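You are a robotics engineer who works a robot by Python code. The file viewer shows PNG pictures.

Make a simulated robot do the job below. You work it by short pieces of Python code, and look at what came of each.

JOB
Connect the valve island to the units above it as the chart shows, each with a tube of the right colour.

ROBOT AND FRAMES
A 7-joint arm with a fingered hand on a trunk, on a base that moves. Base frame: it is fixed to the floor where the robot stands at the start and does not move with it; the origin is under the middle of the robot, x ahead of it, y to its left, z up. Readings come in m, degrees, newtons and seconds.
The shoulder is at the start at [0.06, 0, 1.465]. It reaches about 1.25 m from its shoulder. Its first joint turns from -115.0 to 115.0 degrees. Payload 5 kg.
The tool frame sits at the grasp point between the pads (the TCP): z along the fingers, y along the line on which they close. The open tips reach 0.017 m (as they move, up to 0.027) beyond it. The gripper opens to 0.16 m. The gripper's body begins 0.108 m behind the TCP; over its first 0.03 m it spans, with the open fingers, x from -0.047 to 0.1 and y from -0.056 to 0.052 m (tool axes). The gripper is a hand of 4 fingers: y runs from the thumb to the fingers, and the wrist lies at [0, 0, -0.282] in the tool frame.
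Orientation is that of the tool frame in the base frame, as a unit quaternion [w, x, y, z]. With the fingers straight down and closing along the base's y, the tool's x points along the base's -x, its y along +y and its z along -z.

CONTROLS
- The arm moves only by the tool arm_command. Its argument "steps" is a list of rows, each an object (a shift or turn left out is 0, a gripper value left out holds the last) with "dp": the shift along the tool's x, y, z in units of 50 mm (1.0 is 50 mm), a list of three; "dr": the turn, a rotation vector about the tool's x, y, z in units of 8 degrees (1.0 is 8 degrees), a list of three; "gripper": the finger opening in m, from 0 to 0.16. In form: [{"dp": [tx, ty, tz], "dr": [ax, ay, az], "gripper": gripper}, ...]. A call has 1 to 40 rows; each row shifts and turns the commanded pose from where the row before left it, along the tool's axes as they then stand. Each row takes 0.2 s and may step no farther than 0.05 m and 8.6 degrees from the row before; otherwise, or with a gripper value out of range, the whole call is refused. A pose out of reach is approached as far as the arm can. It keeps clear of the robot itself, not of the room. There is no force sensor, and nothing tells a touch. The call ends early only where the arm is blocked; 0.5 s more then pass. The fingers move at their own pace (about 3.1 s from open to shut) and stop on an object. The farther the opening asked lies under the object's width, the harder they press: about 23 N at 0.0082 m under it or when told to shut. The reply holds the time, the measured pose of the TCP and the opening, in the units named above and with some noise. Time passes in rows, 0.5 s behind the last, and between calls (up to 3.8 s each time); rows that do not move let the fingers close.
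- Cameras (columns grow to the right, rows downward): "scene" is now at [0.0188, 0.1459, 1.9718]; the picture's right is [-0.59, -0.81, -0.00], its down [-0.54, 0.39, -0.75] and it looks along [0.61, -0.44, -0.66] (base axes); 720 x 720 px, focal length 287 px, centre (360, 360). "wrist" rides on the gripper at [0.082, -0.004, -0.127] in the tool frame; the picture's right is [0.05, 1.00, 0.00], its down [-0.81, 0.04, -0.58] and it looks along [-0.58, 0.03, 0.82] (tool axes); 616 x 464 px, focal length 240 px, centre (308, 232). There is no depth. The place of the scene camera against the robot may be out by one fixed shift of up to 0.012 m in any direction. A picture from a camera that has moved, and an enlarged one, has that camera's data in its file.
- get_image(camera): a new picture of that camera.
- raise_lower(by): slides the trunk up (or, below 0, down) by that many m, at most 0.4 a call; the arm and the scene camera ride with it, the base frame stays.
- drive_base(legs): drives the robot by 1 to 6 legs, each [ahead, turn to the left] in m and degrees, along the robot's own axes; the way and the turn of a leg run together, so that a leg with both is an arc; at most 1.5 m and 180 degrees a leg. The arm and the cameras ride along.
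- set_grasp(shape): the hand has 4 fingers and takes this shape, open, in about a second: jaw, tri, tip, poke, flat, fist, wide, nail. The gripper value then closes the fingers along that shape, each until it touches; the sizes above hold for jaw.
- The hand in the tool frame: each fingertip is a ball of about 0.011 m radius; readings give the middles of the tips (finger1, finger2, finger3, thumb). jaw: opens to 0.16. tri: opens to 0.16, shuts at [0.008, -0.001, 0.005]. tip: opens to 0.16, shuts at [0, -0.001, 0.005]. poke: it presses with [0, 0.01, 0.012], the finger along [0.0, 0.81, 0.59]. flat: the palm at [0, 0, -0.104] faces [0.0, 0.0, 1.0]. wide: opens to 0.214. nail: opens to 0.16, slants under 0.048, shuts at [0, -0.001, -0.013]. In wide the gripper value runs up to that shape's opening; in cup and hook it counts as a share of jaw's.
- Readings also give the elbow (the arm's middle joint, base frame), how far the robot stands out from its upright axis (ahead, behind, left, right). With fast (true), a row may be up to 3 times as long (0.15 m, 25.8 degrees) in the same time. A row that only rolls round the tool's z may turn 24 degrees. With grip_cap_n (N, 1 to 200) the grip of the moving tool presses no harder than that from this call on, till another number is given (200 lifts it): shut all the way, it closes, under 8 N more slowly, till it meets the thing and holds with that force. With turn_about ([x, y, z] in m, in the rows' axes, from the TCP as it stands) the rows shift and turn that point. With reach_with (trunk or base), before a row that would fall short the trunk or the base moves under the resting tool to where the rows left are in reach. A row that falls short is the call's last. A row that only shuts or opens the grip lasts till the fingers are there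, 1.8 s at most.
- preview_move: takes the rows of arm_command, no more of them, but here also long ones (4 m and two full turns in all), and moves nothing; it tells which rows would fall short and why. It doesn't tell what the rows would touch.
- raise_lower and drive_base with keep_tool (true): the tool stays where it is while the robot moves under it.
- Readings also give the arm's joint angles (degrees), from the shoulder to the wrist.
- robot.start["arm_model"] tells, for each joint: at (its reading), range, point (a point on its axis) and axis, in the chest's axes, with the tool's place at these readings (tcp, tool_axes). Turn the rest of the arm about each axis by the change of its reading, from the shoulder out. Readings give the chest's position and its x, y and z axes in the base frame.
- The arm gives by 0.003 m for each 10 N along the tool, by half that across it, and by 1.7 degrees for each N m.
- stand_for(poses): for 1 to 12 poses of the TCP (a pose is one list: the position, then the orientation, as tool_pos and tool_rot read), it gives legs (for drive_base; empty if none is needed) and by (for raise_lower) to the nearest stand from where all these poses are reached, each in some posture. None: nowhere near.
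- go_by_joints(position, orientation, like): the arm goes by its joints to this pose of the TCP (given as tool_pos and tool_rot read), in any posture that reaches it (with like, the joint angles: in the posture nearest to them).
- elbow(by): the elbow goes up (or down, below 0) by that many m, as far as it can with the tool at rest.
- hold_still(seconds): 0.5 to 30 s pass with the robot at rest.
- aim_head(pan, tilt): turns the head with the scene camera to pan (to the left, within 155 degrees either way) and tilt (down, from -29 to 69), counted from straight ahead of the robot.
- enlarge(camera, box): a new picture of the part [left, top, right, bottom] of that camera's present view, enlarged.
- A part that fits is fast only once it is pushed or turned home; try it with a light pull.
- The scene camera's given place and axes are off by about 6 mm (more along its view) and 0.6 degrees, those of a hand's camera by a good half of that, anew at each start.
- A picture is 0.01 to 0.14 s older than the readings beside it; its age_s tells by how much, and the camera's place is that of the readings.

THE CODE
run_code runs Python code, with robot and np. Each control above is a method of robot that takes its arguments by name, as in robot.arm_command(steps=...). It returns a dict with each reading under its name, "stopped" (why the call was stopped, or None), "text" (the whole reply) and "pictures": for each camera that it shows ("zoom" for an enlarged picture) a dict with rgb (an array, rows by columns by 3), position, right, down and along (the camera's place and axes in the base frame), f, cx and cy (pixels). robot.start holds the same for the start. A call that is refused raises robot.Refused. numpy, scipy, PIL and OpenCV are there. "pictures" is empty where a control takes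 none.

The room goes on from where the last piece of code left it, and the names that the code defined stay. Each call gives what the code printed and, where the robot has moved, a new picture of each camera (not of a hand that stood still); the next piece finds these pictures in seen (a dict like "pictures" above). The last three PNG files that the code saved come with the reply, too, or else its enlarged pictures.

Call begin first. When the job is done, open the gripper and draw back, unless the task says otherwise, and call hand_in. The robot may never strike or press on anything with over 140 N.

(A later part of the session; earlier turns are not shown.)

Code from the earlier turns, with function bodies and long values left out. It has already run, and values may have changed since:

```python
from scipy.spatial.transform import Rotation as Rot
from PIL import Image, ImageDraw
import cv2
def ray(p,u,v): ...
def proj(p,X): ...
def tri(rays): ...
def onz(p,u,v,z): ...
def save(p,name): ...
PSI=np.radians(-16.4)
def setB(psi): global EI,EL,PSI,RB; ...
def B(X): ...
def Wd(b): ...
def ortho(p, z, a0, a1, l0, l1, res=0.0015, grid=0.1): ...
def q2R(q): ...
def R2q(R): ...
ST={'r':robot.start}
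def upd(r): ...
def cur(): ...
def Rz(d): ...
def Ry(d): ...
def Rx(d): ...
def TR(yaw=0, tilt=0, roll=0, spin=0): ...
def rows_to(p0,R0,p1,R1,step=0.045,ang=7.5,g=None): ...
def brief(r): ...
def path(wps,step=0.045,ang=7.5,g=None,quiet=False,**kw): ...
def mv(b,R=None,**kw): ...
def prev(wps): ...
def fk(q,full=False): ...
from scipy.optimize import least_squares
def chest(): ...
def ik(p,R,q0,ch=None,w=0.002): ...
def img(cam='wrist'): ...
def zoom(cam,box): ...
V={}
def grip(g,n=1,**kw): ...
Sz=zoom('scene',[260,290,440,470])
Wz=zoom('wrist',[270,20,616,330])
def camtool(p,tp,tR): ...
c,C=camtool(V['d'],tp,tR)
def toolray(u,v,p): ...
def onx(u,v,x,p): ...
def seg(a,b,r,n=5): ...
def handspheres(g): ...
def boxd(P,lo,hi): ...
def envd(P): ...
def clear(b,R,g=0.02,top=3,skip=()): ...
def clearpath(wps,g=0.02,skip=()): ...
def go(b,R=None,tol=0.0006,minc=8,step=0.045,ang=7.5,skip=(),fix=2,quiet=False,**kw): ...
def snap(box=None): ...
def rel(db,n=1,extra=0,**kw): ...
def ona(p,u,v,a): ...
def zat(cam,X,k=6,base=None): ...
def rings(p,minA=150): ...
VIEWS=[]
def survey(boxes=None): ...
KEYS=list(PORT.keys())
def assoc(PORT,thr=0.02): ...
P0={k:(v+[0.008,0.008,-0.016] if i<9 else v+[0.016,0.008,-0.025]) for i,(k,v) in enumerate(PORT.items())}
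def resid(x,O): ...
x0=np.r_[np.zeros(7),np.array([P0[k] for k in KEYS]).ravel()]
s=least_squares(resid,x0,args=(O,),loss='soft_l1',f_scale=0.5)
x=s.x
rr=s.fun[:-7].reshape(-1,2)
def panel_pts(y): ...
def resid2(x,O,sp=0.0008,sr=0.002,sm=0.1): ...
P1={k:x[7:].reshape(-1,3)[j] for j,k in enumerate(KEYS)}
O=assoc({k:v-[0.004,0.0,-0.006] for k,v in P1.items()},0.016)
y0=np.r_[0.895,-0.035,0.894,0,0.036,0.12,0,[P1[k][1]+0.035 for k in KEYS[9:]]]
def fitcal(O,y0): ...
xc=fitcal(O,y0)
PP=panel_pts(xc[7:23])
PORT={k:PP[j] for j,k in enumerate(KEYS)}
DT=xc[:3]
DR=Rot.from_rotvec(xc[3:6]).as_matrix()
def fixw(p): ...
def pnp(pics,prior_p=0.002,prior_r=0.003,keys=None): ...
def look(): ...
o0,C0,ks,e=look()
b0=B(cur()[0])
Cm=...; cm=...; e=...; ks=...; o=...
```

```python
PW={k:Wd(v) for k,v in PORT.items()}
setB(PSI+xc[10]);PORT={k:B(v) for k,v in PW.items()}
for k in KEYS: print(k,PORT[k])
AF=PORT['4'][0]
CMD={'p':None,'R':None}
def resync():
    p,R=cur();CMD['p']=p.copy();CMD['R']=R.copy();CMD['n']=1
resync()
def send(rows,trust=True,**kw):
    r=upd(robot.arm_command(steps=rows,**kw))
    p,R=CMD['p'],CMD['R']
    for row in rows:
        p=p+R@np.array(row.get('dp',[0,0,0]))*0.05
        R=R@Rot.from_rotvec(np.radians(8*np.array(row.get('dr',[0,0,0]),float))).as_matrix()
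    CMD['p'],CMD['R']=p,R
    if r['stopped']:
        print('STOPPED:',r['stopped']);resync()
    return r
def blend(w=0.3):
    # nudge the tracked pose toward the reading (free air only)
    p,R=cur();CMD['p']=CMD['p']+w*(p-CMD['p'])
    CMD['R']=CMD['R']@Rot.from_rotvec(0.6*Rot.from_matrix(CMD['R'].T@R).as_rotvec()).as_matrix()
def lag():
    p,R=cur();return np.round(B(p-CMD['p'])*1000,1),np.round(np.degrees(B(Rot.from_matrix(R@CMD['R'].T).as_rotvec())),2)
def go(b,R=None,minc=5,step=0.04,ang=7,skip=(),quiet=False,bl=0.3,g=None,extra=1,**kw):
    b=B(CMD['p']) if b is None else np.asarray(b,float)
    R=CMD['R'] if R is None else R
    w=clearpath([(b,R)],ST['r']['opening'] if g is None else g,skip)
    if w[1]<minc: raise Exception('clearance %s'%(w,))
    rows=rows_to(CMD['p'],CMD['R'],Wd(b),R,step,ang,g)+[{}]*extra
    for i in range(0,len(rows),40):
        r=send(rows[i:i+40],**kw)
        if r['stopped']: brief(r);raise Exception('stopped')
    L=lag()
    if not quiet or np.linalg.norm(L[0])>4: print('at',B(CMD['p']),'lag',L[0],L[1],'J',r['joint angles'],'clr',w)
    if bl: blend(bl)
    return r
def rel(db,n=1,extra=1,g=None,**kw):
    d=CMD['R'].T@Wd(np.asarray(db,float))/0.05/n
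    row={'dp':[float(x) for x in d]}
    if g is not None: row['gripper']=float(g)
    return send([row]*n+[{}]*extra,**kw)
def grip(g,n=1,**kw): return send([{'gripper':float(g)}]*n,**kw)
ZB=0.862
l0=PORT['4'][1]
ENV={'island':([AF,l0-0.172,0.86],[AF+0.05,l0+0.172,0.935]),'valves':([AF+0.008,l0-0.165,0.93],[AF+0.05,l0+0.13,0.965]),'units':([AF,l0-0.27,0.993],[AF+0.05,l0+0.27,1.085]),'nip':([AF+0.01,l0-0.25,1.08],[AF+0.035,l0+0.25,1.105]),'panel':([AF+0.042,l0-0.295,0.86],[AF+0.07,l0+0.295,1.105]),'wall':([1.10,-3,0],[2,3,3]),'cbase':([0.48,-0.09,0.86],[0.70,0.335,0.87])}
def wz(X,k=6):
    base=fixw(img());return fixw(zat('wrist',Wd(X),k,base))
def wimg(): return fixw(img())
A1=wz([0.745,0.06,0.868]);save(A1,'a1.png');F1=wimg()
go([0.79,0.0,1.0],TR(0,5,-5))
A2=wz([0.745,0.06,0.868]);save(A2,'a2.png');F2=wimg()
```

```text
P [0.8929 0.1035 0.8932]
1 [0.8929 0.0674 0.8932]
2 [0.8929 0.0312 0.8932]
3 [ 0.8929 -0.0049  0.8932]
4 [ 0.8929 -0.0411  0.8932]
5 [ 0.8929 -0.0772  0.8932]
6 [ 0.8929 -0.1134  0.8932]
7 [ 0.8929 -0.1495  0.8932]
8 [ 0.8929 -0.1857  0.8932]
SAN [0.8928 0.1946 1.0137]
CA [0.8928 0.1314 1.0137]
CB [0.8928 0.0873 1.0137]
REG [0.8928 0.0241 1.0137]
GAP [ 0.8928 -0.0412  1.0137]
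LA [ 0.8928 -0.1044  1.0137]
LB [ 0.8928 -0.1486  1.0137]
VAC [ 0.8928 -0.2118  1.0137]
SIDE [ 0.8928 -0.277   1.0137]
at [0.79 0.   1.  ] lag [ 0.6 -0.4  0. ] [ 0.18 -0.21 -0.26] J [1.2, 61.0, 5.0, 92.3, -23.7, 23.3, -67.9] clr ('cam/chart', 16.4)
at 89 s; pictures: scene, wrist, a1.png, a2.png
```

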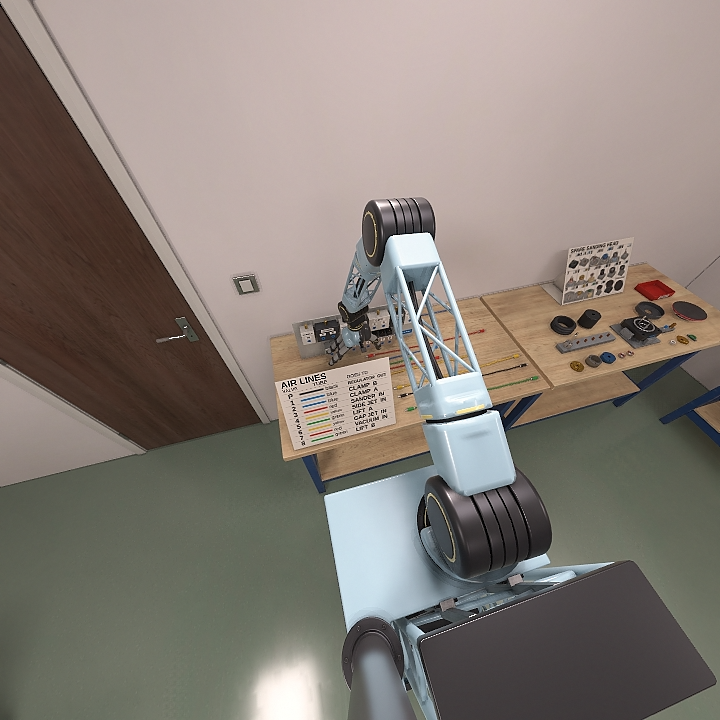

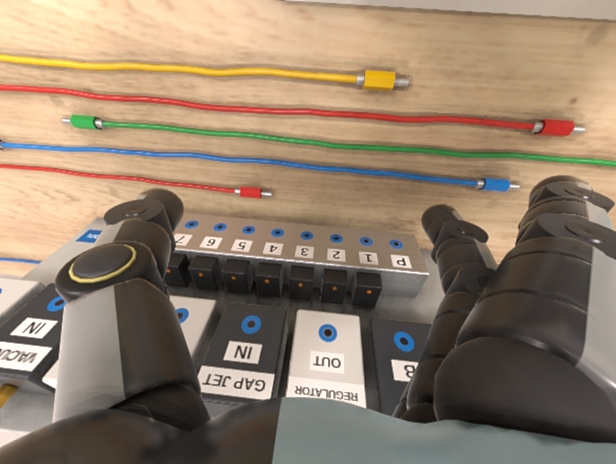

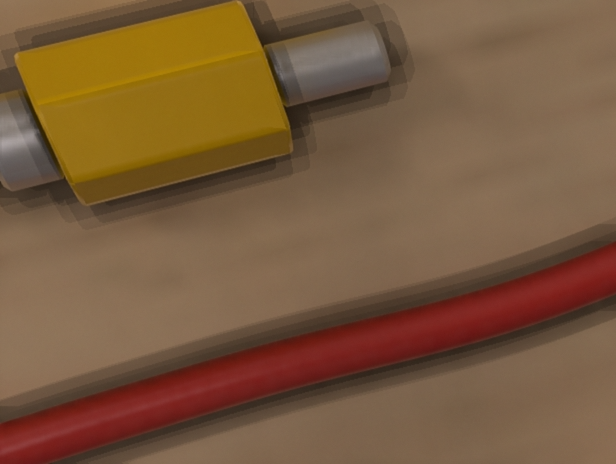

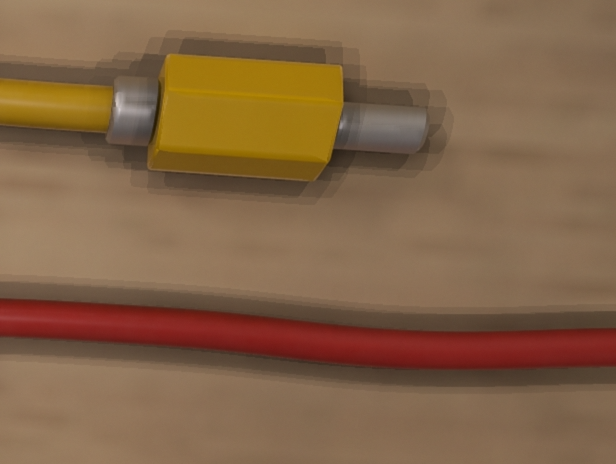

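```python
def setpose(p,o,Cm):
    p=dict(p);p['position']=o;p['right'],p['down'],p['along']=Cm.T;return p
A1=setpose(A1,o,Cm);o2,C2,ks,e=look();print(ks,e);A2=setpose(A2,o2,C2)
Xs=[]
for a,b in zip([(39,107),(261,48),(287,127),(68,184),(17,55),(240,2),(291,151),(87,205)],[(163,93),(342,99),(327,162),(152,150),(167,55),(342,66),(315,180),(149,169)]):
    X,e=tri([ray(A1,*a),ray(A2,*b)]);print(B(X),np.round(e[0]*1000,2));Xs.append(B(X))
zc=np.mean([x[2] for x in Xs[4:]])
print('stem',B(onz(A2,427,104,zc)),B(onz(A2,420,153,zc)),B(onz(A2,343,102,zc)),B(onz(A2,335,149,zc)),'ferrule',B(onz(A2,116,77,zc)),B(onz(A2,110,143,zc)),'tube',B(onz(A2,60,83,zc)),B(onz(A2,58,128,zc)))
print('stem1',B(onz(A1,375,23,zc)),B(onz(A1,391,80,zc)))
go([0.79,0.0,1.2],TR(0,0,0))
G1=wimg()
go([0.66,-0.28,1.22],TR(0,0,0))
G2=wimg();save(G2,'g2.png')
r=upd(robot.set_grasp(shape='nail'));resync()
for g in (0.048,0.024,0.013):
    r=grip(g,2);print(g,r['opening'],r['fingertips'])
z=zoom('wrist',[200,150,420,310]);save(z,'n.png')
S=img('scene');z=zat('scene',cur()[0]+[0,0,0.05],8,S);save(z,'n2.png')
```

```text
['1', '2', '3', '4', '5', '6', '7', 'GAP', 'P', 'REG'] [-0.0006  0.0002 -0.0006 -0.0001 -0.001  -0.0003]
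[0.73   0.0366 0.8557] 0.08
[0.7289 0.0622 0.8592] 0.21
[0.7366 0.0621 0.8597] 0.01
[0.737  0.0361 0.8585] 0.04
[0.7257 0.0367 0.8522] 0.11
[0.7253 0.0621 0.8544] 0.13
[0.7398 0.0619 0.8554] 0.04
[0.7405 0.0369 0.8527] 0.12
stem [0.7292 0.0759 0.8537] [0.7355 0.0768 0.8537] [0.7297 0.0636 0.8537] [0.7358 0.0641 0.8537] ferrule [0.7286 0.0295 0.8537] [0.7371 0.0301 0.8537] tube [0.7298 0.0213 0.8537] [0.7356 0.0219 0.8537]
stem1 [0.7302 0.0765 0.8537] [0.7359 0.0764 0.8537]
at [0.79 0.   1.2 ] lag [ 0.6 -2.2  1.8] [ 0.13 -0.1   0.21] J [11.2, 45.8, 16.8, 92.1, -17.0, 44.4, -77.7] clr ('cam/chart', 35.9)
at [ 0.66 -0.28  1.22] lag [-0.5 -1.9 -1.1] [ 0.13 -0.1   0.21] J [37.8, 38.9, 17.3, 103.4, -16.4, 40.1, -102.1] clr ('f1/chart', 78.7)
0.048 0.0484 [[0.03, 0.1233, -0.0148], [-0.0002, 0.034, -0.0124], [-0.0301, 0.1202, -0.0106], [-0.0002, -0.0369, -0.0132]]
0.024 0.0237 [[0.03, 0.121, -0.0114], [0.0003, 0.0229, -0.0121], [-0.0298, 0.1214, -0.0107], [-0.0002, -0.0245, -0.0141]]
0.013 0.0112 [[0.03, 0.1238, -0.0156], [0.0002, 0.0161, -0.0119], [-0.0296, 0.1235, -0.0142], [-0.0002, -0.0196, -0.0141]]
at 100 s; pictures: scene, wrist, g2.png, n.png, n2.png
```

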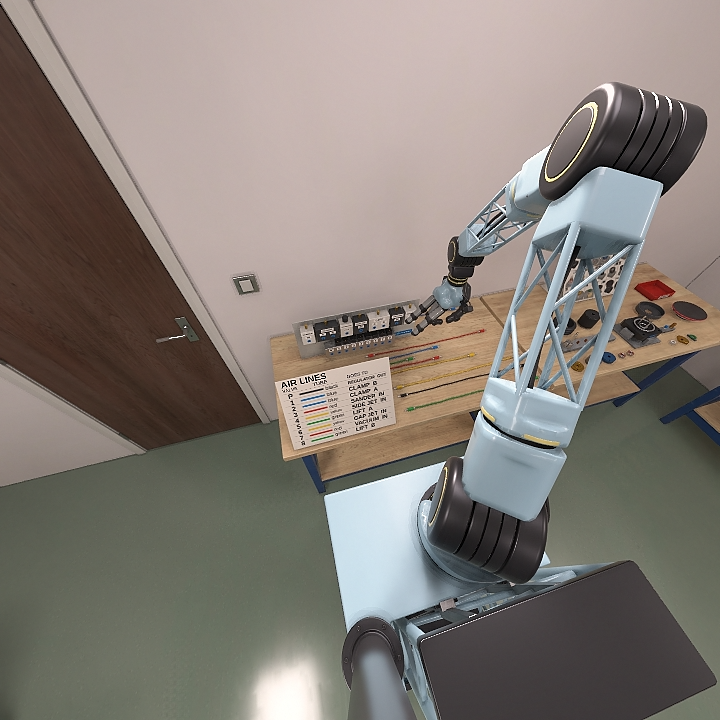

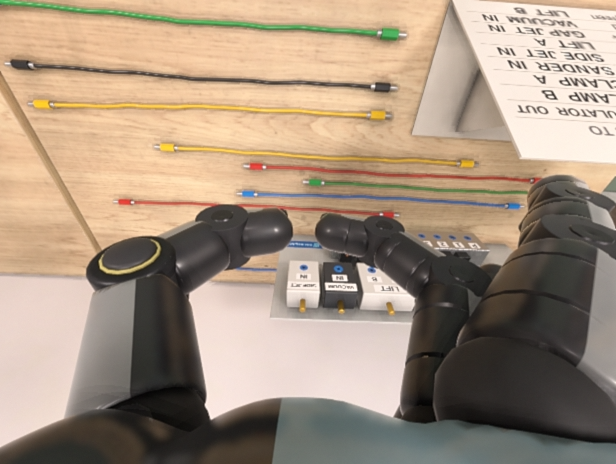

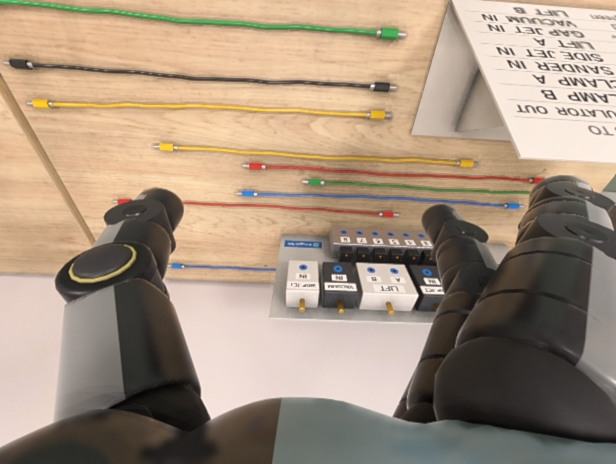

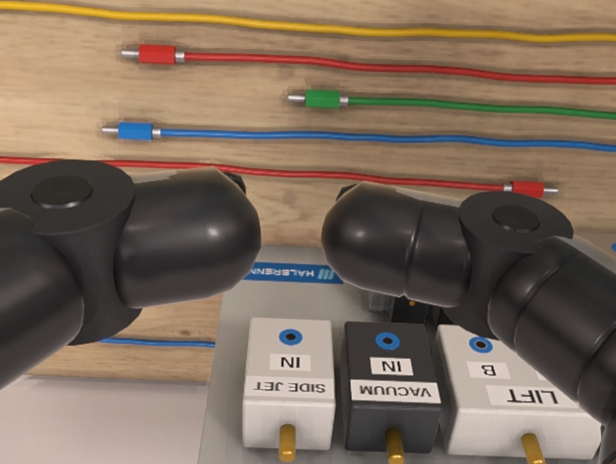

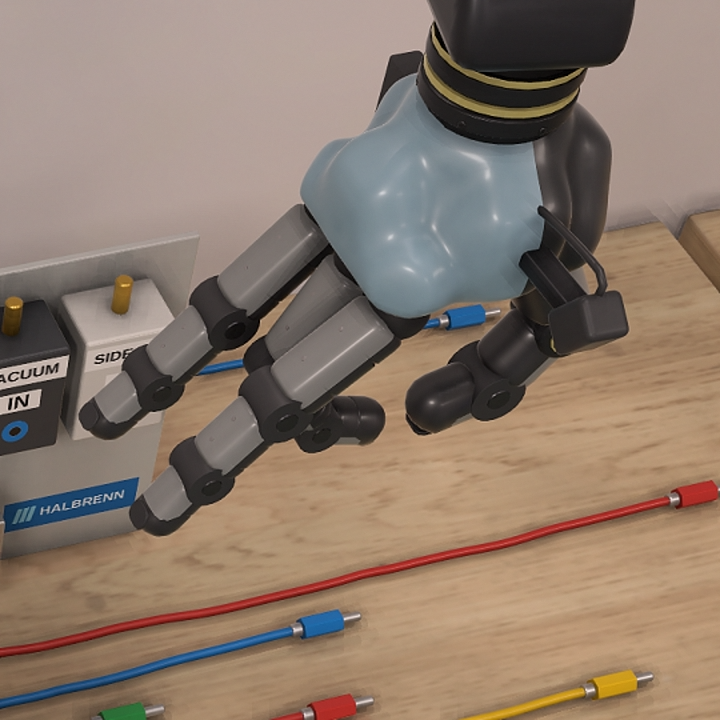

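```python
ZB=0.848
r=upd(robot.set_grasp(shape='tip'));resync()
def wview(box=None):
    z=zoom('wrist',box) if box else img()
    return fixw(z)
def wpnp(box,pbox=[170,150,430,400]):
    z=zoom('wrist',box);o,Cm,ks,e=pnp([z,zoom('wrist',pbox)]);print(ks,e);return setpose(z,o,Cm)
go([0.66,-0.33,1.10],TR(0,10,0))
go([0.78,-0.34,0.98],TR(35,22,10))
H1=wpnp([170,140,430,400]);save(H1,'h1.png')
go([0.80,-0.22,1.02],TR(0,10,0))
H2=wpnp([170,140,430,400]);save(H2,'h2.png')
save(G1,'g1.png')
```

```text
at [ 0.66 -0.33  1.1 ] lag [-3.  -0.  -1.2] [-0.01  0.15  0.03] J [42.5, 48.8, 15.7, 106.0, -20.0, 19.0, -104.8] clr ('f1/chart', 84.6)
at [ 0.78 -0.34  0.98] lag [-1.2  2.3 -1. ] [ 0.09 -0.02 -0.27] J [55.5, 78.9, 39.8, 73.5, -24.4, 39.7, -147.4] clr ('th/bench', 100.5)
['6', '7', '8', 'LB', 'SIDE', 'VAC'] [-0.0004 -0.0004 -0.0001  0.001  -0.0004 -0.0024]
at [ 0.8  -0.22  1.02] lag [-1.3 -0.1 -0.3] [-0.    0.16 -0.08] J [25.1, 61.1, 11.4, 89.3, -17.8, 21.8, -94.6] clr ('f3/units', 53.4)
['5', '6', '7', '8', 'LA', 'LB', 'SIDE', 'VAC'] [ 0.0001 -0.0005 -0.0007  0.0003  0.0007 -0.0007]
at 107 s; pictures: scene, wrist, h1.png, h2.png, g1.png
```

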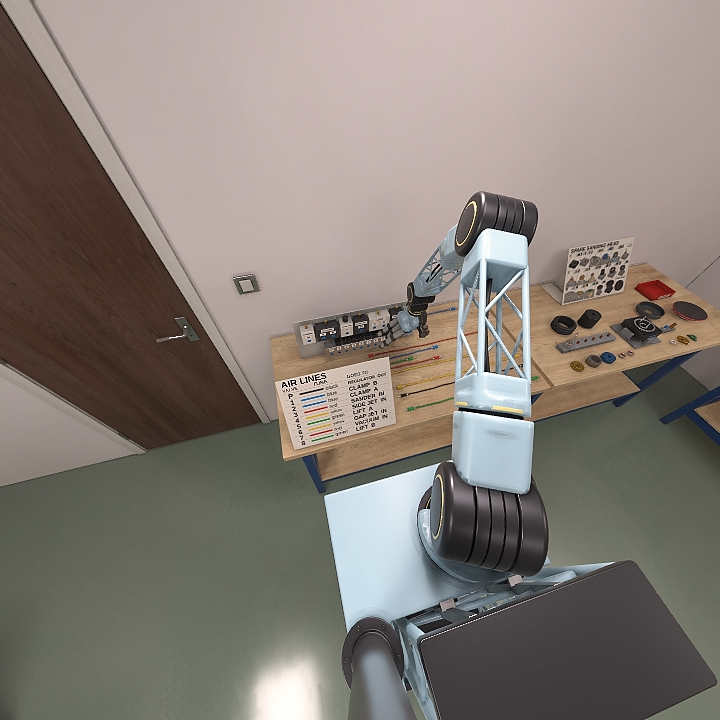

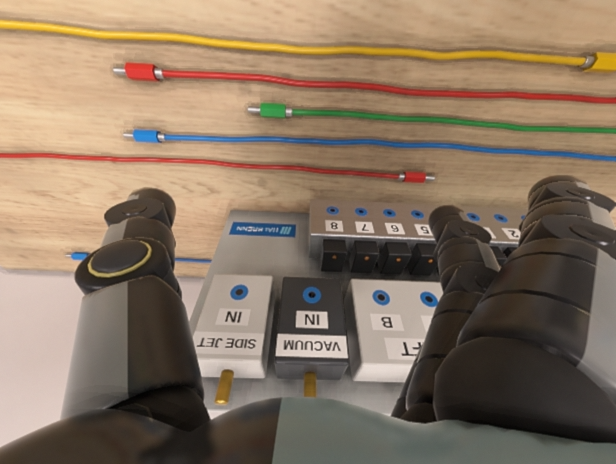

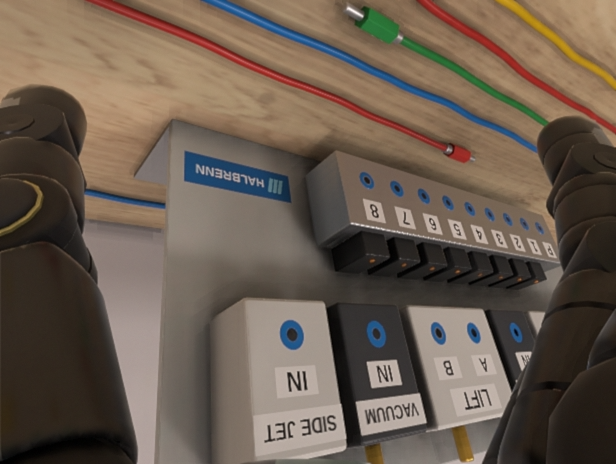

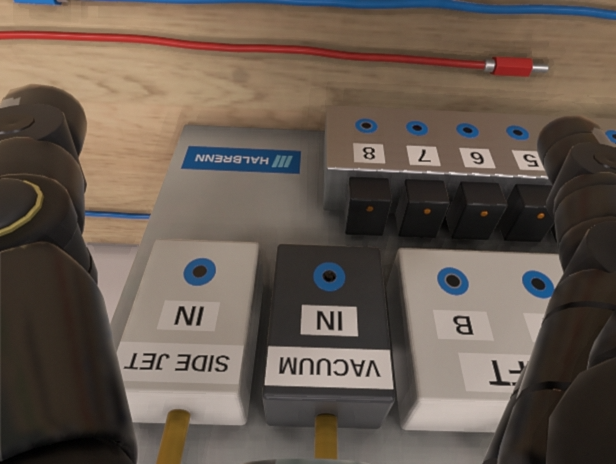

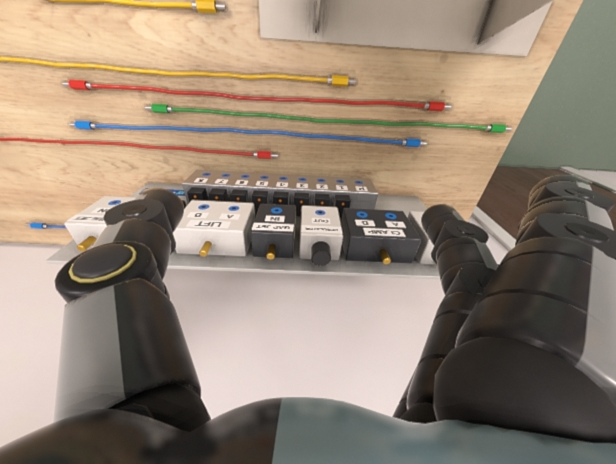

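```python
for k,(a,b) in {'isl BR':((336,151),(328,106)),'isl TR':((349,222),(325,169)),'isl TR back':((319,247),(323,209)),'valve8 TR':((365,258),(349,202)),'valve8 TL':((391,260),(390,203)),'valve8 TRback':((335,271),(346,235)),'led':((372,261),(370,209)),'unit BR':((243,298),(155,240)),'unit BL':((323,302),(259,242)),'panel BR':((173,118),(185,124)),'vac TL':((427,425),(394,399)),'vac nip base':((373,445),(327,416))}.items():
    X,e=tri([ray(H1,*a),ray(H2,*b)]);print(k,B(X),np.round(e[0]*1000,1))
print('foot',B(onz(H1,134,178,0.85)))
Vd=fixw(V['d']);Wzf=fixw(Wz);Va=fixw(V['a']);Vc=fixw(V['c'])
for k,rs in {'chart TR':[ray(G2,520,158),ray(Wzf,444,248)],'chart BR':[ray(G2,453,0),ray(Wzf,361,29),ray(Va,454,85)],'cbase R':[ray(G2,412,134),ray(Wzf,309,199),ray(G1,260,38),ray(Vc,242,100)],'cbase L':[ray(G1,528,56),ray(Vc,466,110)],'rib1':[ray(G1,317,33),ray(Vc,288,96)],'rib2':[ray(G1,480,43),ray(Vc,423,101)],'panel TR':[ray(G2,271,318),ray(G1,47,260),ray(Va,311,331)],'nipSIDE':[ray(G2,301,307),ray(G1,83,245)],'regknob':[ray(G1,322,255),ray(Vc,286,275)]}.items():
    X,e=tri(rs);print(k,B(X),np.round(np.array(e)*1000,1))
print('chart TR + scene',B(tri([ray(G2,520,158),ray(Wzf,444,248),ray(Sz,514,267)])[0]))
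print('top edge in Vc',[B(onz(Vc,u,v,1.115)) for u,v in((450,2),(610,8))])
```

```text
isl BR [ 0.8941 -0.2129  0.8707] 0.0
isl TR [ 0.8947 -0.2144  0.9349] 0.6
isl TR back [ 0.9323 -0.214   0.9383] 0.3
valve8 TR [ 0.8998 -0.1995  0.9583] 0.3
valve8 TL [ 0.8978 -0.1746  0.9588] 0.2
valve8 TRback [ 0.9371 -0.1978  0.9553] 0.3
led [ 0.9069 -0.1856  0.9569] 0.0
unit BR [ 0.8946 -0.3052  0.9942] 0.2
unit BL [ 0.8944 -0.2499  0.9938] 0.4
panel BR [ 0.9373 -0.3314  0.8481] 0.0
vac TL [ 0.8939 -0.1842  1.0679] 1.2
vac nip base [ 0.9142 -0.2117  1.0714] 0.5
foot [ 1.0265 -0.3309  0.85  ]
chart TR [ 0.6495 -0.058   1.0912] [0.4 0.4]
chart BR [ 0.4893 -0.0685  0.8356] [1.3 1.8 0.9]
cbase R [ 0.6825 -0.0792  0.853 ] [1.4 1.4 1.4 0.9]
cbase L [0.683  0.3307 0.8695] [0.2 0.2]
rib1 [0.6749 0.0066 0.8722] [0.5 0.5]
rib2 [0.6726 0.2471 0.8745] [0.1 0.1]
panel TR [ 0.9386 -0.3301  1.0915] [2.3 1.6 2.4]
nipSIDE [ 0.9142 -0.2778  1.0855] [0.5 0.5]
regknob [0.9066 0.0238 1.0941] [0.7 0.7]
chart TR + scene [ 0.634  -0.0959  1.1322]
top edge in Vc [array([0.6424, 0.1517, 1.115 ]), array([0.6402, 0.281 , 1.115 ])]
at 107 s; pictures: none, as the robot has not moved
```

```python
ENV={'island':([AF,l0-0.173,0.87],[AF+0.05,l0+0.173,0.937]),'valves':([AF+0.005,l0-0.158,0.93],[AF+0.05,l0+0.122,0.959]),'units':([AF,l0-0.265,0.9935],[AF+0.05,l0+0.265,1.071]),'nip':([AF+0.010,l0-0.243,1.07],[AF+0.033,l0+0.243,1.093]),'panel':([AF+0.044,l0-0.291,0.84],[AF+0.05,l0+0.291,1.095]),'foot':([AF+0.044,l0-0.291,0.84],[1.03,l0+0.291,0.853]),'wall':([1.115,-3,0],[2,3,3]),'cbase':([0.48,-0.08,0.84],[0.686,0.335,0.856])}
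def envd(P):
    D={k:boxd(P,*v) for k,v in ENV.items()}
    D['bench']=P[:,2]-ZB
    tri_=np.array([[0.48,0.848],[0.642,1.116],[0.683,0.848]])
    q=P[:,[0,2]];dm=np.full(len(P),9.);ins=np.ones(len(P),bool)
    for i in range(3):
        a,b=tri_[i],tri_[(i+1)%3];t=np.clip((q-a)@(b-a)/((b-a)@(b-a)),0,1)
        dm=np.minimum(dm,np.linalg.norm(q-a-t[:,None]*(b-a),axis=1));ins&=((b-a)[0]*(q-a)[:,1]-(b-a)[1]*(q-a)[:,0])<0
    dl=np.maximum(-0.082-P[:,1],P[:,1]-0.335)
    d2=np.where(ins,-dm,dm)
    D['chart']=np.hypot(np.maximum(d2,0),np.maximum(dl,0))+np.minimum(np.maximum(d2,dl),0)
    return D
PIN=np.array([0,-0.001,0.005])
def tcp_for(pinch,R): return np.asarray(pinch)-RB.T@R@PIN
for port in ('P','2','4'):
  for d in (0.018,):
    for tilt in (22,26,30,34):
        s=''
        for roll in (10,15,20,25,30,40,50):
            R=TR(0,tilt,roll);b=tcp_for(PORT[port]-[d,0,0],R)
            c1=clear(b,R,0.013,1)[0];c2=clear(b-[0.022,0,0],R,0.013,1,skip=('island','units','valves','bench'))[0]
            s+=' | r%d %s %.0f, %.0f'%(roll,c1[0][:6],c1[1],c2[1])
        print(port,tilt,s)
for port in ('SAN','CA','REG'):
    for tilt in (22,30,36):
        s=''
        for roll in (10,20,30,40,50,60):
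            R=TR(0,tilt,roll);b=tcp_for(PORT[port]-[0.018,0,0],R)
            c1=clear(b,R,0.013,1)[0];c2=clear(b-[0.022,0,0],R,0.013,1,skip=('island','units','valves','bench'))[0]
            s+=' | r%d %s %.0f, %.0f'%(roll,c1[0][:6],c1[1],c2[1])
        print(port,tilt,s)
```

```text
P 22  | r10 f3/uni 6, 41 | r15 f3/uni 3, 39 | r20 f3/uni 1, 36 | r25 f3/uni -1, 34 | r30 f3/uni -4, 31 | r40 f3/uni -12, 27 | r50 f3/uni -15, 25
P 26  | r10 th/isl 6, 20 | r15 th/isl 6, 18 | r20 f3/uni 6, 16 | r25 f3/uni 2, 14 | r30 f3/uni -2, 12 | r40 f3/uni -13, 8 | r50 f3/uni -14, 5
P 30  | r10 f2/isl 6, -0 | r15 f2/isl 6, -2 | r20 f2/isl 6, -4 | r25 f3/uni 4, -6 | r30 f3/uni -1, -8 | r40 f3/uni -12, -11 | r50 f3/uni -12, -15
P 34  | r10 wrist/ 0, -21 | r15 wrist/ -1, -22 | r20 wrist/ -2, -24 | r25 wrist/ -3, -25 | r30 wrist/ -4, -26 | r40 f3/uni -9, -30 | r50 wrist/ -13, -34
2 22  | r10 f3/isl 2, 41 | r15 f3/uni 3, 39 | r20 f3/uni 1, 36 | r25 f3/uni -1, 34 | r30 f3/uni -4, 34 | r40 f3/uni -12, 39 | r50 f3/uni -15, 37
2 26  | r10 f3/isl 4, 20 | r15 th/isl 6, 18 | r20 f3/uni 6, 16 | r25 f3/uni 2, 14 | r30 f3/uni -2, 14 | r40 f3/uni -13, 26 | r50 f3/uni -14, 30
2 30  | r10 f3/isl 5, -0 | r15 f2/isl 6, -2 | r20 f2/isl 6, -4 | r25 f3/uni 4, -6 | r30 f3/uni -1, -6 | r40 f3/uni -12, 7 | r50 f3/uni -12, 21
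2 34  | r10 wrist/ 0, -21 | r15 wrist/ -1, -22 | r20 wrist/ -2, -24 | r25 wrist/ -3, -25 | r30 wrist/ -4, -26 | r40 f3/uni -9, -11 | r50 f3/uni -9, 4
4 22  | r10 f3/val -10, 41 | r15 f3/val -10, 42 | r20 f3/val -10, 42 | r25 f3/val -1, 42 | r30 f3/uni -4, 42 | r40 f3/uni -12, 42 | r50 f3/uni -15, 44
4 26  | r10 f3/val -8, 20 | r15 f3/val -8, 22 | r20 f3/val -7, 29 | r25 f3/val 0, 34 | r30 f3/uni -2, 35 | r40 f3/uni -13, 34 | r50 f3/uni -14, 36
4 30  | r10 f3/val -6, -0 | r15 f3/val -6, 2 | r20 f3/val -5, 10 | r25 f3/val 2, 22 | r30 f3/uni -1, 27 | r40 f3/uni -12, 27 | r50 f3/uni -12, 27
4 34  | r10 f3/val -4, -21 | r15 f3/val -4, -18 | r20 f3/val -3, -8 | r25 f3/val 4, 6 | r30 f3/uni 0, 19 | r40 f3/uni -9, 21 | r50 f3/uni -9, 20
SAN 22  | r10 th/uni 6, 55 | r20 th/uni 6, 52 | r30 th/uni 6, 47 | r40 th/uni 6, 43 | r50 th/uni 6, 42 | r60 th/uni 6, 36
SAN 30  | r10 f2/uni 7, 47 | r20 f2/uni 7, 46 | r30 f2/uni 7, 45 | r40 f2/uni 7, 38 | r50 f2/uni 7, 19 | r60 f2/uni 7, -2
SAN 36  | r10 f2/uni 6, 38 | r20 f2/uni 6, 37 | r30 f2/uni 6, 30 | r40 f2/uni 6, 13 | r50 f2/uni 6, -6 | r60 wrist/ -8, -29
CA 22  | r10 f3/uni -1, 32 | r20 f3/uni 5, 27 | r30 f3/nip 6, 24 | r40 th/uni 6, 24 | r50 th/uni 6, 31 | r60 th/uni 6, 38
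CA 30  | r10 f3/uni 2, 38 | r20 f3/uni 6, 33 | r30 f2/uni 7, 28 | r40 f2/uni 7, 28 | r50 f2/uni 7, 19 | r60 f2/uni 7, -1
CA 36  | r10 f3/uni 5, 38 | r20 f2/uni 6, 36 | r30 f2/uni 6, 30 | r40 f2/uni 6, 13 | r50 f2/uni 6, -6 | r60 wrist/ -8, -29
REG 22  | r10 f3/uni -15, 18 | r20 f3/nip -5, 17 | r30 f3/nip -3, 17 | r40 th/uni 6, 23 | r50 th/uni 6, 31 | r60 th/uni 6, 38
REG 30  | r10 f3/uni -11, 21 | r20 f3/nip -1, 21 | r30 f3/nip 1, 22 | r40 f2/uni 7, 28 | r50 f2/uni 7, 35 | r60 f2/uni 7, 40
REG 36  | r10 f3/uni -8, 24 | r20 f3/nip 2, 24 | r30 f3/nip 5, 25 | r40 f2/uni 6, 19 | r50 f2/uni 6, 18 | r60 f2/uni 6, 26
at 107 s; pictures: none, as the robot has not moved
```

```python
def ik3(p,R,q0,ch,j3=0,w3=0.02):
    c,Cc=ch;pc=Cc.T@(p-c);Rc=Cc.T@R
    def f(q):
        a,b=fk(q)
        return np.r_[(a-pc)*100,Rot.from_matrix(b.T@Rc).as_rotvec()*30,(q[2]-j3)*w3,(q-q0)*0.0003]
    s=least_squares(f,q0);return s.x,np.linalg.norm(s.fun[:6])
for lb in (0,-0.25,-0.45):
  for zc_ in (1.465,):
    ch=(Wd([0.02,lb,zc_]),RB);print('base l',lb)
    for nm,b,R,q0 in [('pickL',[0.61,-0.16,0.865],TR(90,25,3),[0,60,0,100,40,30,-200]),('pickL8',[0.857,-0.09,0.865],TR(90,25,3),[0,60,0,100,40,30,-200]),('insP',[0.87,0.1,0.9],TR(0,25,25),[0,60,0,100,60,30,-150]),('insSIDE',[0.87,-0.28,1.02],TR(0,25,40),[0,60,0,100,60,30,-150]),('pickR',[0.61,-0.6,0.865],TR(-90,25,3),[0,60,0,100,-40,30,0])]:
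        for j3 in (0,25):
            q,e=ik3(Wd(b),R,np.array(q0,float),ch,j3);print('  ',nm,np.round(q),round(e,3))
```

```text
base l 0
   pickL [  27.   73.    0.   97.   43.   32. -247.] 0.0
   pickL [  48.   78.   25.   97.  -15.   26. -202.] 0.0
   pickL8 [  15.   86.   -0.   56.   30.   52. -216.] 0.0
   pickL8 [  27.   89.   25.   56.   -4.   49. -199.] 0.0
   insP [   1.   74.   -0.   88.  112.   25. -193.] 0.0
   insP [ 19.  78.  25.  88. -50.  -7. -51.] 0.0
   insSIDE [  34.   74.   -0.   68.   61.   55. -159.] 0.0
   insSIDE [  47.   77.   25.   68.   32.   44. -146.] 0.0
   pickR [  43.   77.   -0.   81. -443.   16.  398.] 0.001
   pickR [  60.   81.   25.   81. -102.   35.   36.] 0.0
base l -0.25
   pickL [   3.   72.    0.  107.   77.   25. -259.] 0.0
   pickL [  26.   77.   25.  107.   -8.    9. -188.] 0.0
   pickL8 [  -3.   83.    0.   63.   39.   42. -208.] 0.0
   pickL8 [  10.   86.   25.   63.   -1.   37. -186.] 0.0
   insP [ -20.   76.   -0.   81.  128.   16. -190.] 0.0
   insP [  -3.   80.   25.   81.   19.   -8. -102.] 0.0
   insSIDE [  16.   67.    0.   90.   86.   43. -173.] 0.0
   insSIDE [  34.   71.   25.   90.   61.   25. -164.] 0.0
   pickR [  24.   72.    0.  103. -112.   23.   88.] 0.0
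   pickR [  46.   77.   25.  103. -115.   45.   71.] 0.0
base l -0.45
   pickL [ -17.   72.    0.  103.   91.   25. -252.] 0.0
   pickL [   4.   77.   25.  103.   15.    3. -193.] 0.0
   pickL8 [ -17.   87.    0.   54.   39.   41. -193.] 0.0
   pickL8 [  -5.   89.   25.   54.    0.   37. -174.] 0.0
   insP [ -33.   83.    0.   61.   79.    5. -128.] 0.0
   insP [ -20.   86.   25.   61.   90.  -10. -163.] 0.0
   insSIDE [  -0.   65.    0.   94.  106.   37. -179.] 0.0
   insSIDE [  18.   69.   25.   94.   96.   18. -187.] 0.0
   pickR [   3.   72.    0.  110. -103.   25.  101.] 0.0
   pickR [  27.   77.   25.  110. -110.   50.   89.] 0.0
at 107 s; pictures: none, as the robot has not moved
```

```python
go([0.76,-0.24,1.25],TR(0,5,0))
go([0.5,-0.24,1.3],TR(0,0,0))
r=upd(robot.aim_head(pan=-110,tilt=55));save(img('scene'),'s1.png')
r=upd(robot.aim_head(pan=120,tilt=55));save(img('scene'),'s2.png')
r=upd(robot.aim_head(pan=-10,tilt=48))
```

```text
at [ 0.76 -0.24  1.25] lag [ 0.1 -1.5 -0.1] [ 0.17 -0.3  -0.04] J [31.7, 41.1, 17.8, 94.0, -14.7, 42.1, -98.5] clr ('f3/units', 57.9)
at [ 0.5  -0.24  1.3 ] lag [ 2.4  3.2 -0.1] [-0.21 -0.15 -0.03] J [45.4, 18.6, 20.2, 126.0, -10.9, 36.8, -108.0] clr ('f1/chart', 150.5)
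at 119 s; pictures: scene, wrist, s1.png, s2.png
```

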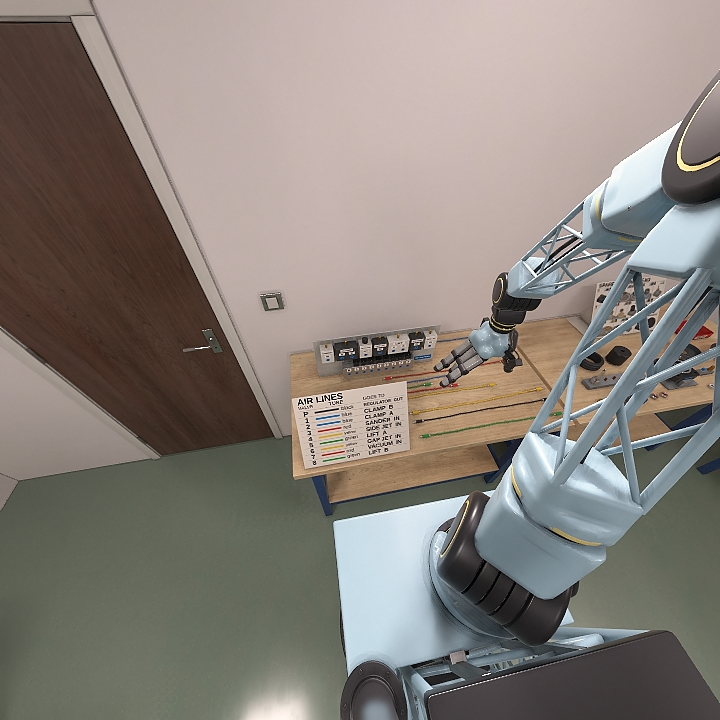

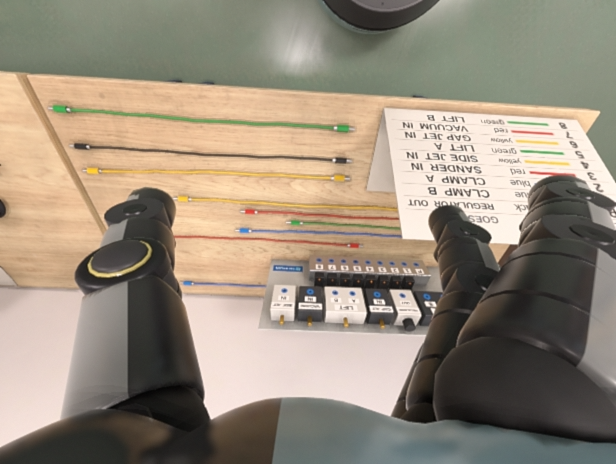

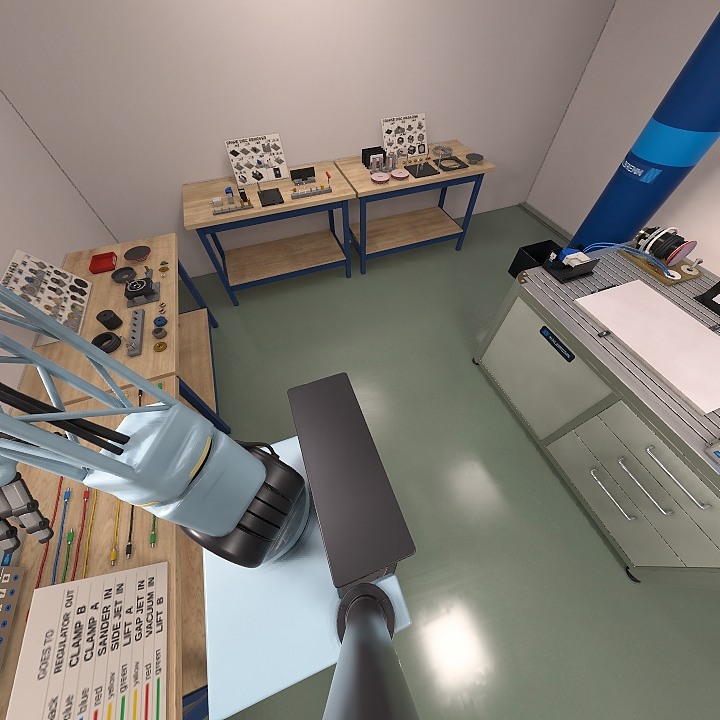

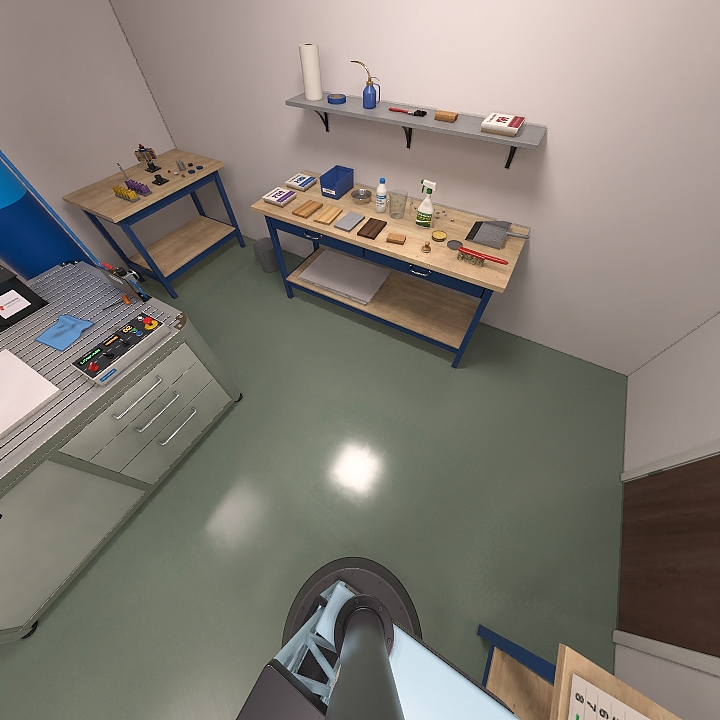

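```python
def basepose():
    c,Cc=chest();return B(c),np.degrees(np.arctan2(*(B(Cc[:,0])[[1,0]])))
r=upd(robot.drive_base(legs=[[0,-85],[0.27,0],[0,85.5]]));resync();print(r['stopped'],basepose(),B(cur()[0]))
r=upd(robot.raise_lower(by=-0.15,keep_tool=True));resync();print(r['stopped'],basepose(),B(cur()[0]))
r=upd(robot.aim_head(pan=0,tilt=48))
grip(0.05,2)
go([0.72,-0.5,1.15],TR(-45,15,0))
go([0.733,-0.55,0.93],TR(-90,25,4))
```

```text
None (array([ 0.0098, -0.2697,  1.4641]), np.float64(-2.9571693046672927)) [ 0.5013 -0.5285  1.3012]
None (array([ 0.0103, -0.2692,  1.3128]), np.float64(-3.022360208902722)) [ 0.5013 -0.5285  1.3016]
at [ 0.72 -0.5   1.15] lag [-0.6  1.7  1.2] [-0.15  0.21 -0.08] J [18.7, 28.9, 7.2, 108.4, -21.4, 31.6, -43.6] clr ('f1/units', 149.3)
at [ 0.733 -0.55   0.93 ] lag [ 1.8 -0.9 -2.4] [ 0.15 -0.18  0.13] J [-6.3, 56.1, -22.8, 100.9, -17.0, 17.9, 8.0] clr ('th/bench', 63.8)
at 139 s; pictures: scene, wrist
```

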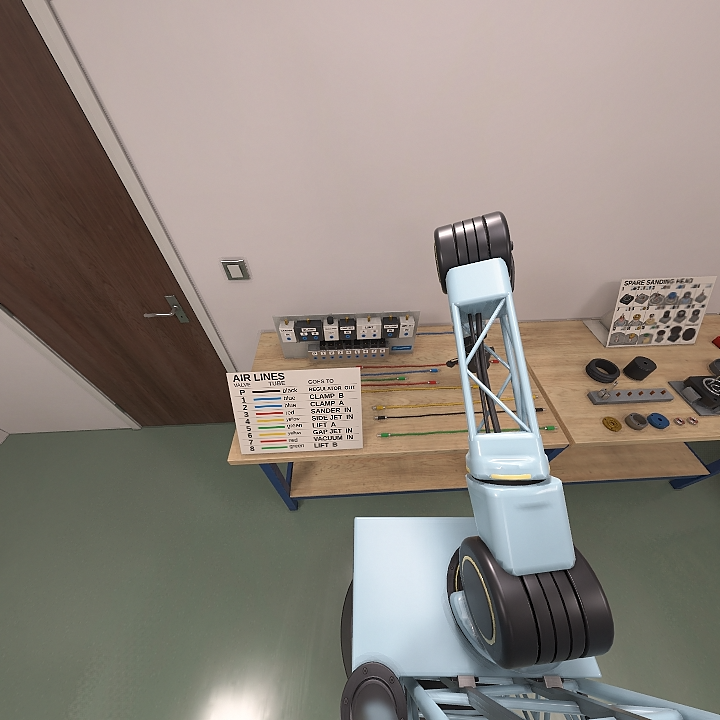

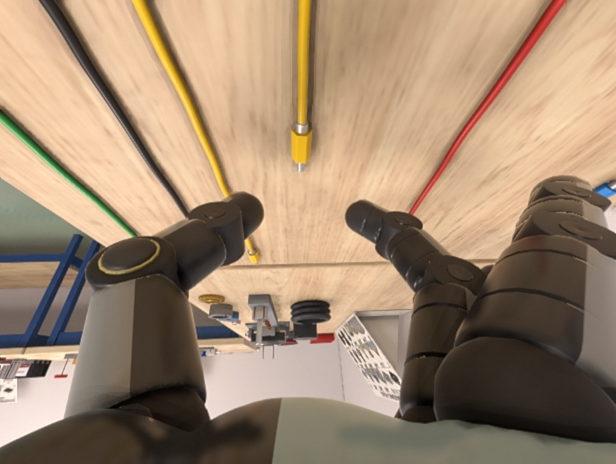

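```python
PL=dict(h=0.013,Rc=0.0074,sl=0.014,sr=0.003,fl=0.006,fr=0.0043)
def plugR(yaw,pitch=0,roll=0): return Rz(yaw)@Ry(-pitch)@Rx(roll)
def plug_parts(pl=None):
    pl=pl or PL;h=pl['h']
    a6=np.radians(np.arange(6)*60);a=np.radians(np.arange(24)*15)
    ring=lambda x,r,a:np.stack([np.full(len(a),x),r*np.cos(a),r*np.sin(a)],1)
    return dict(sleeve=np.r_[ring(-h,pl['Rc'],a6),ring(h,pl['Rc'],a6)],
        stem=np.r_[ring(h,pl['sr'],a),ring(h+pl['sl']-0.001,pl['sr'],a),ring(h+pl['sl'],pl['sr']-0.0008,a)],
        fer=np.r_[ring(-h,pl['fr'],a),ring(-h-pl['fl'],pl['fr'],a)])
def projN(p,X):
    d=np.asarray(X)-p['position'];z=d@p['along']
    return np.stack([p['cx']+p['f']*(d@p['right'])/z,p['cy']+p['f']*(d@p['down'])/z],-1)
def drawplug(p,c,Rp,I=None,sc=1,col=(0,255,255),frame=None):
    # c,Rp in bench frame (or in the frame of p if frame=='raw')
    if I is None:
        I=Image.fromarray(np.asarray(p['rgb']).astype(np.uint8))
        if sc!=1: I=I.resize((int(I.width*sc),int(I.height*sc)),Image.BICUBIC)
    d=ImageDraw.Draw(I);f=(lambda X:X) if frame=='raw' else Wd
    for k,P in plug_parts().items():
        u=projN(p,f(c+P@Rp.T))*sc
        if k=='sleeve':
            for x in u: d.ellipse([x[0]-1.5,x[1]-1.5,x[0]+1.5,x[1]+1.5],fill=(255,0,255))
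        hull=cv2.convexHull(u.astype(np.float32))[:,0,:]
        d.line([tuple(x) for x in hull]+[tuple(hull[0])],fill=col,width=1)
    return I
Z=wz([0.733,-0.555,0.854],6)
c0=B(onz(Z,308,232,0.854))
drawplug(Z,np.array([0.733,-0.555,0.854]),plugR(-90)).save('p.png');save(Z,'z.png')
im=np.asarray(Z['rgb']);print(im[232,308],im[100,100])
```

```text
[173 133  23] [137 111  86]
at 139 s; pictures: p.png, z.png
```

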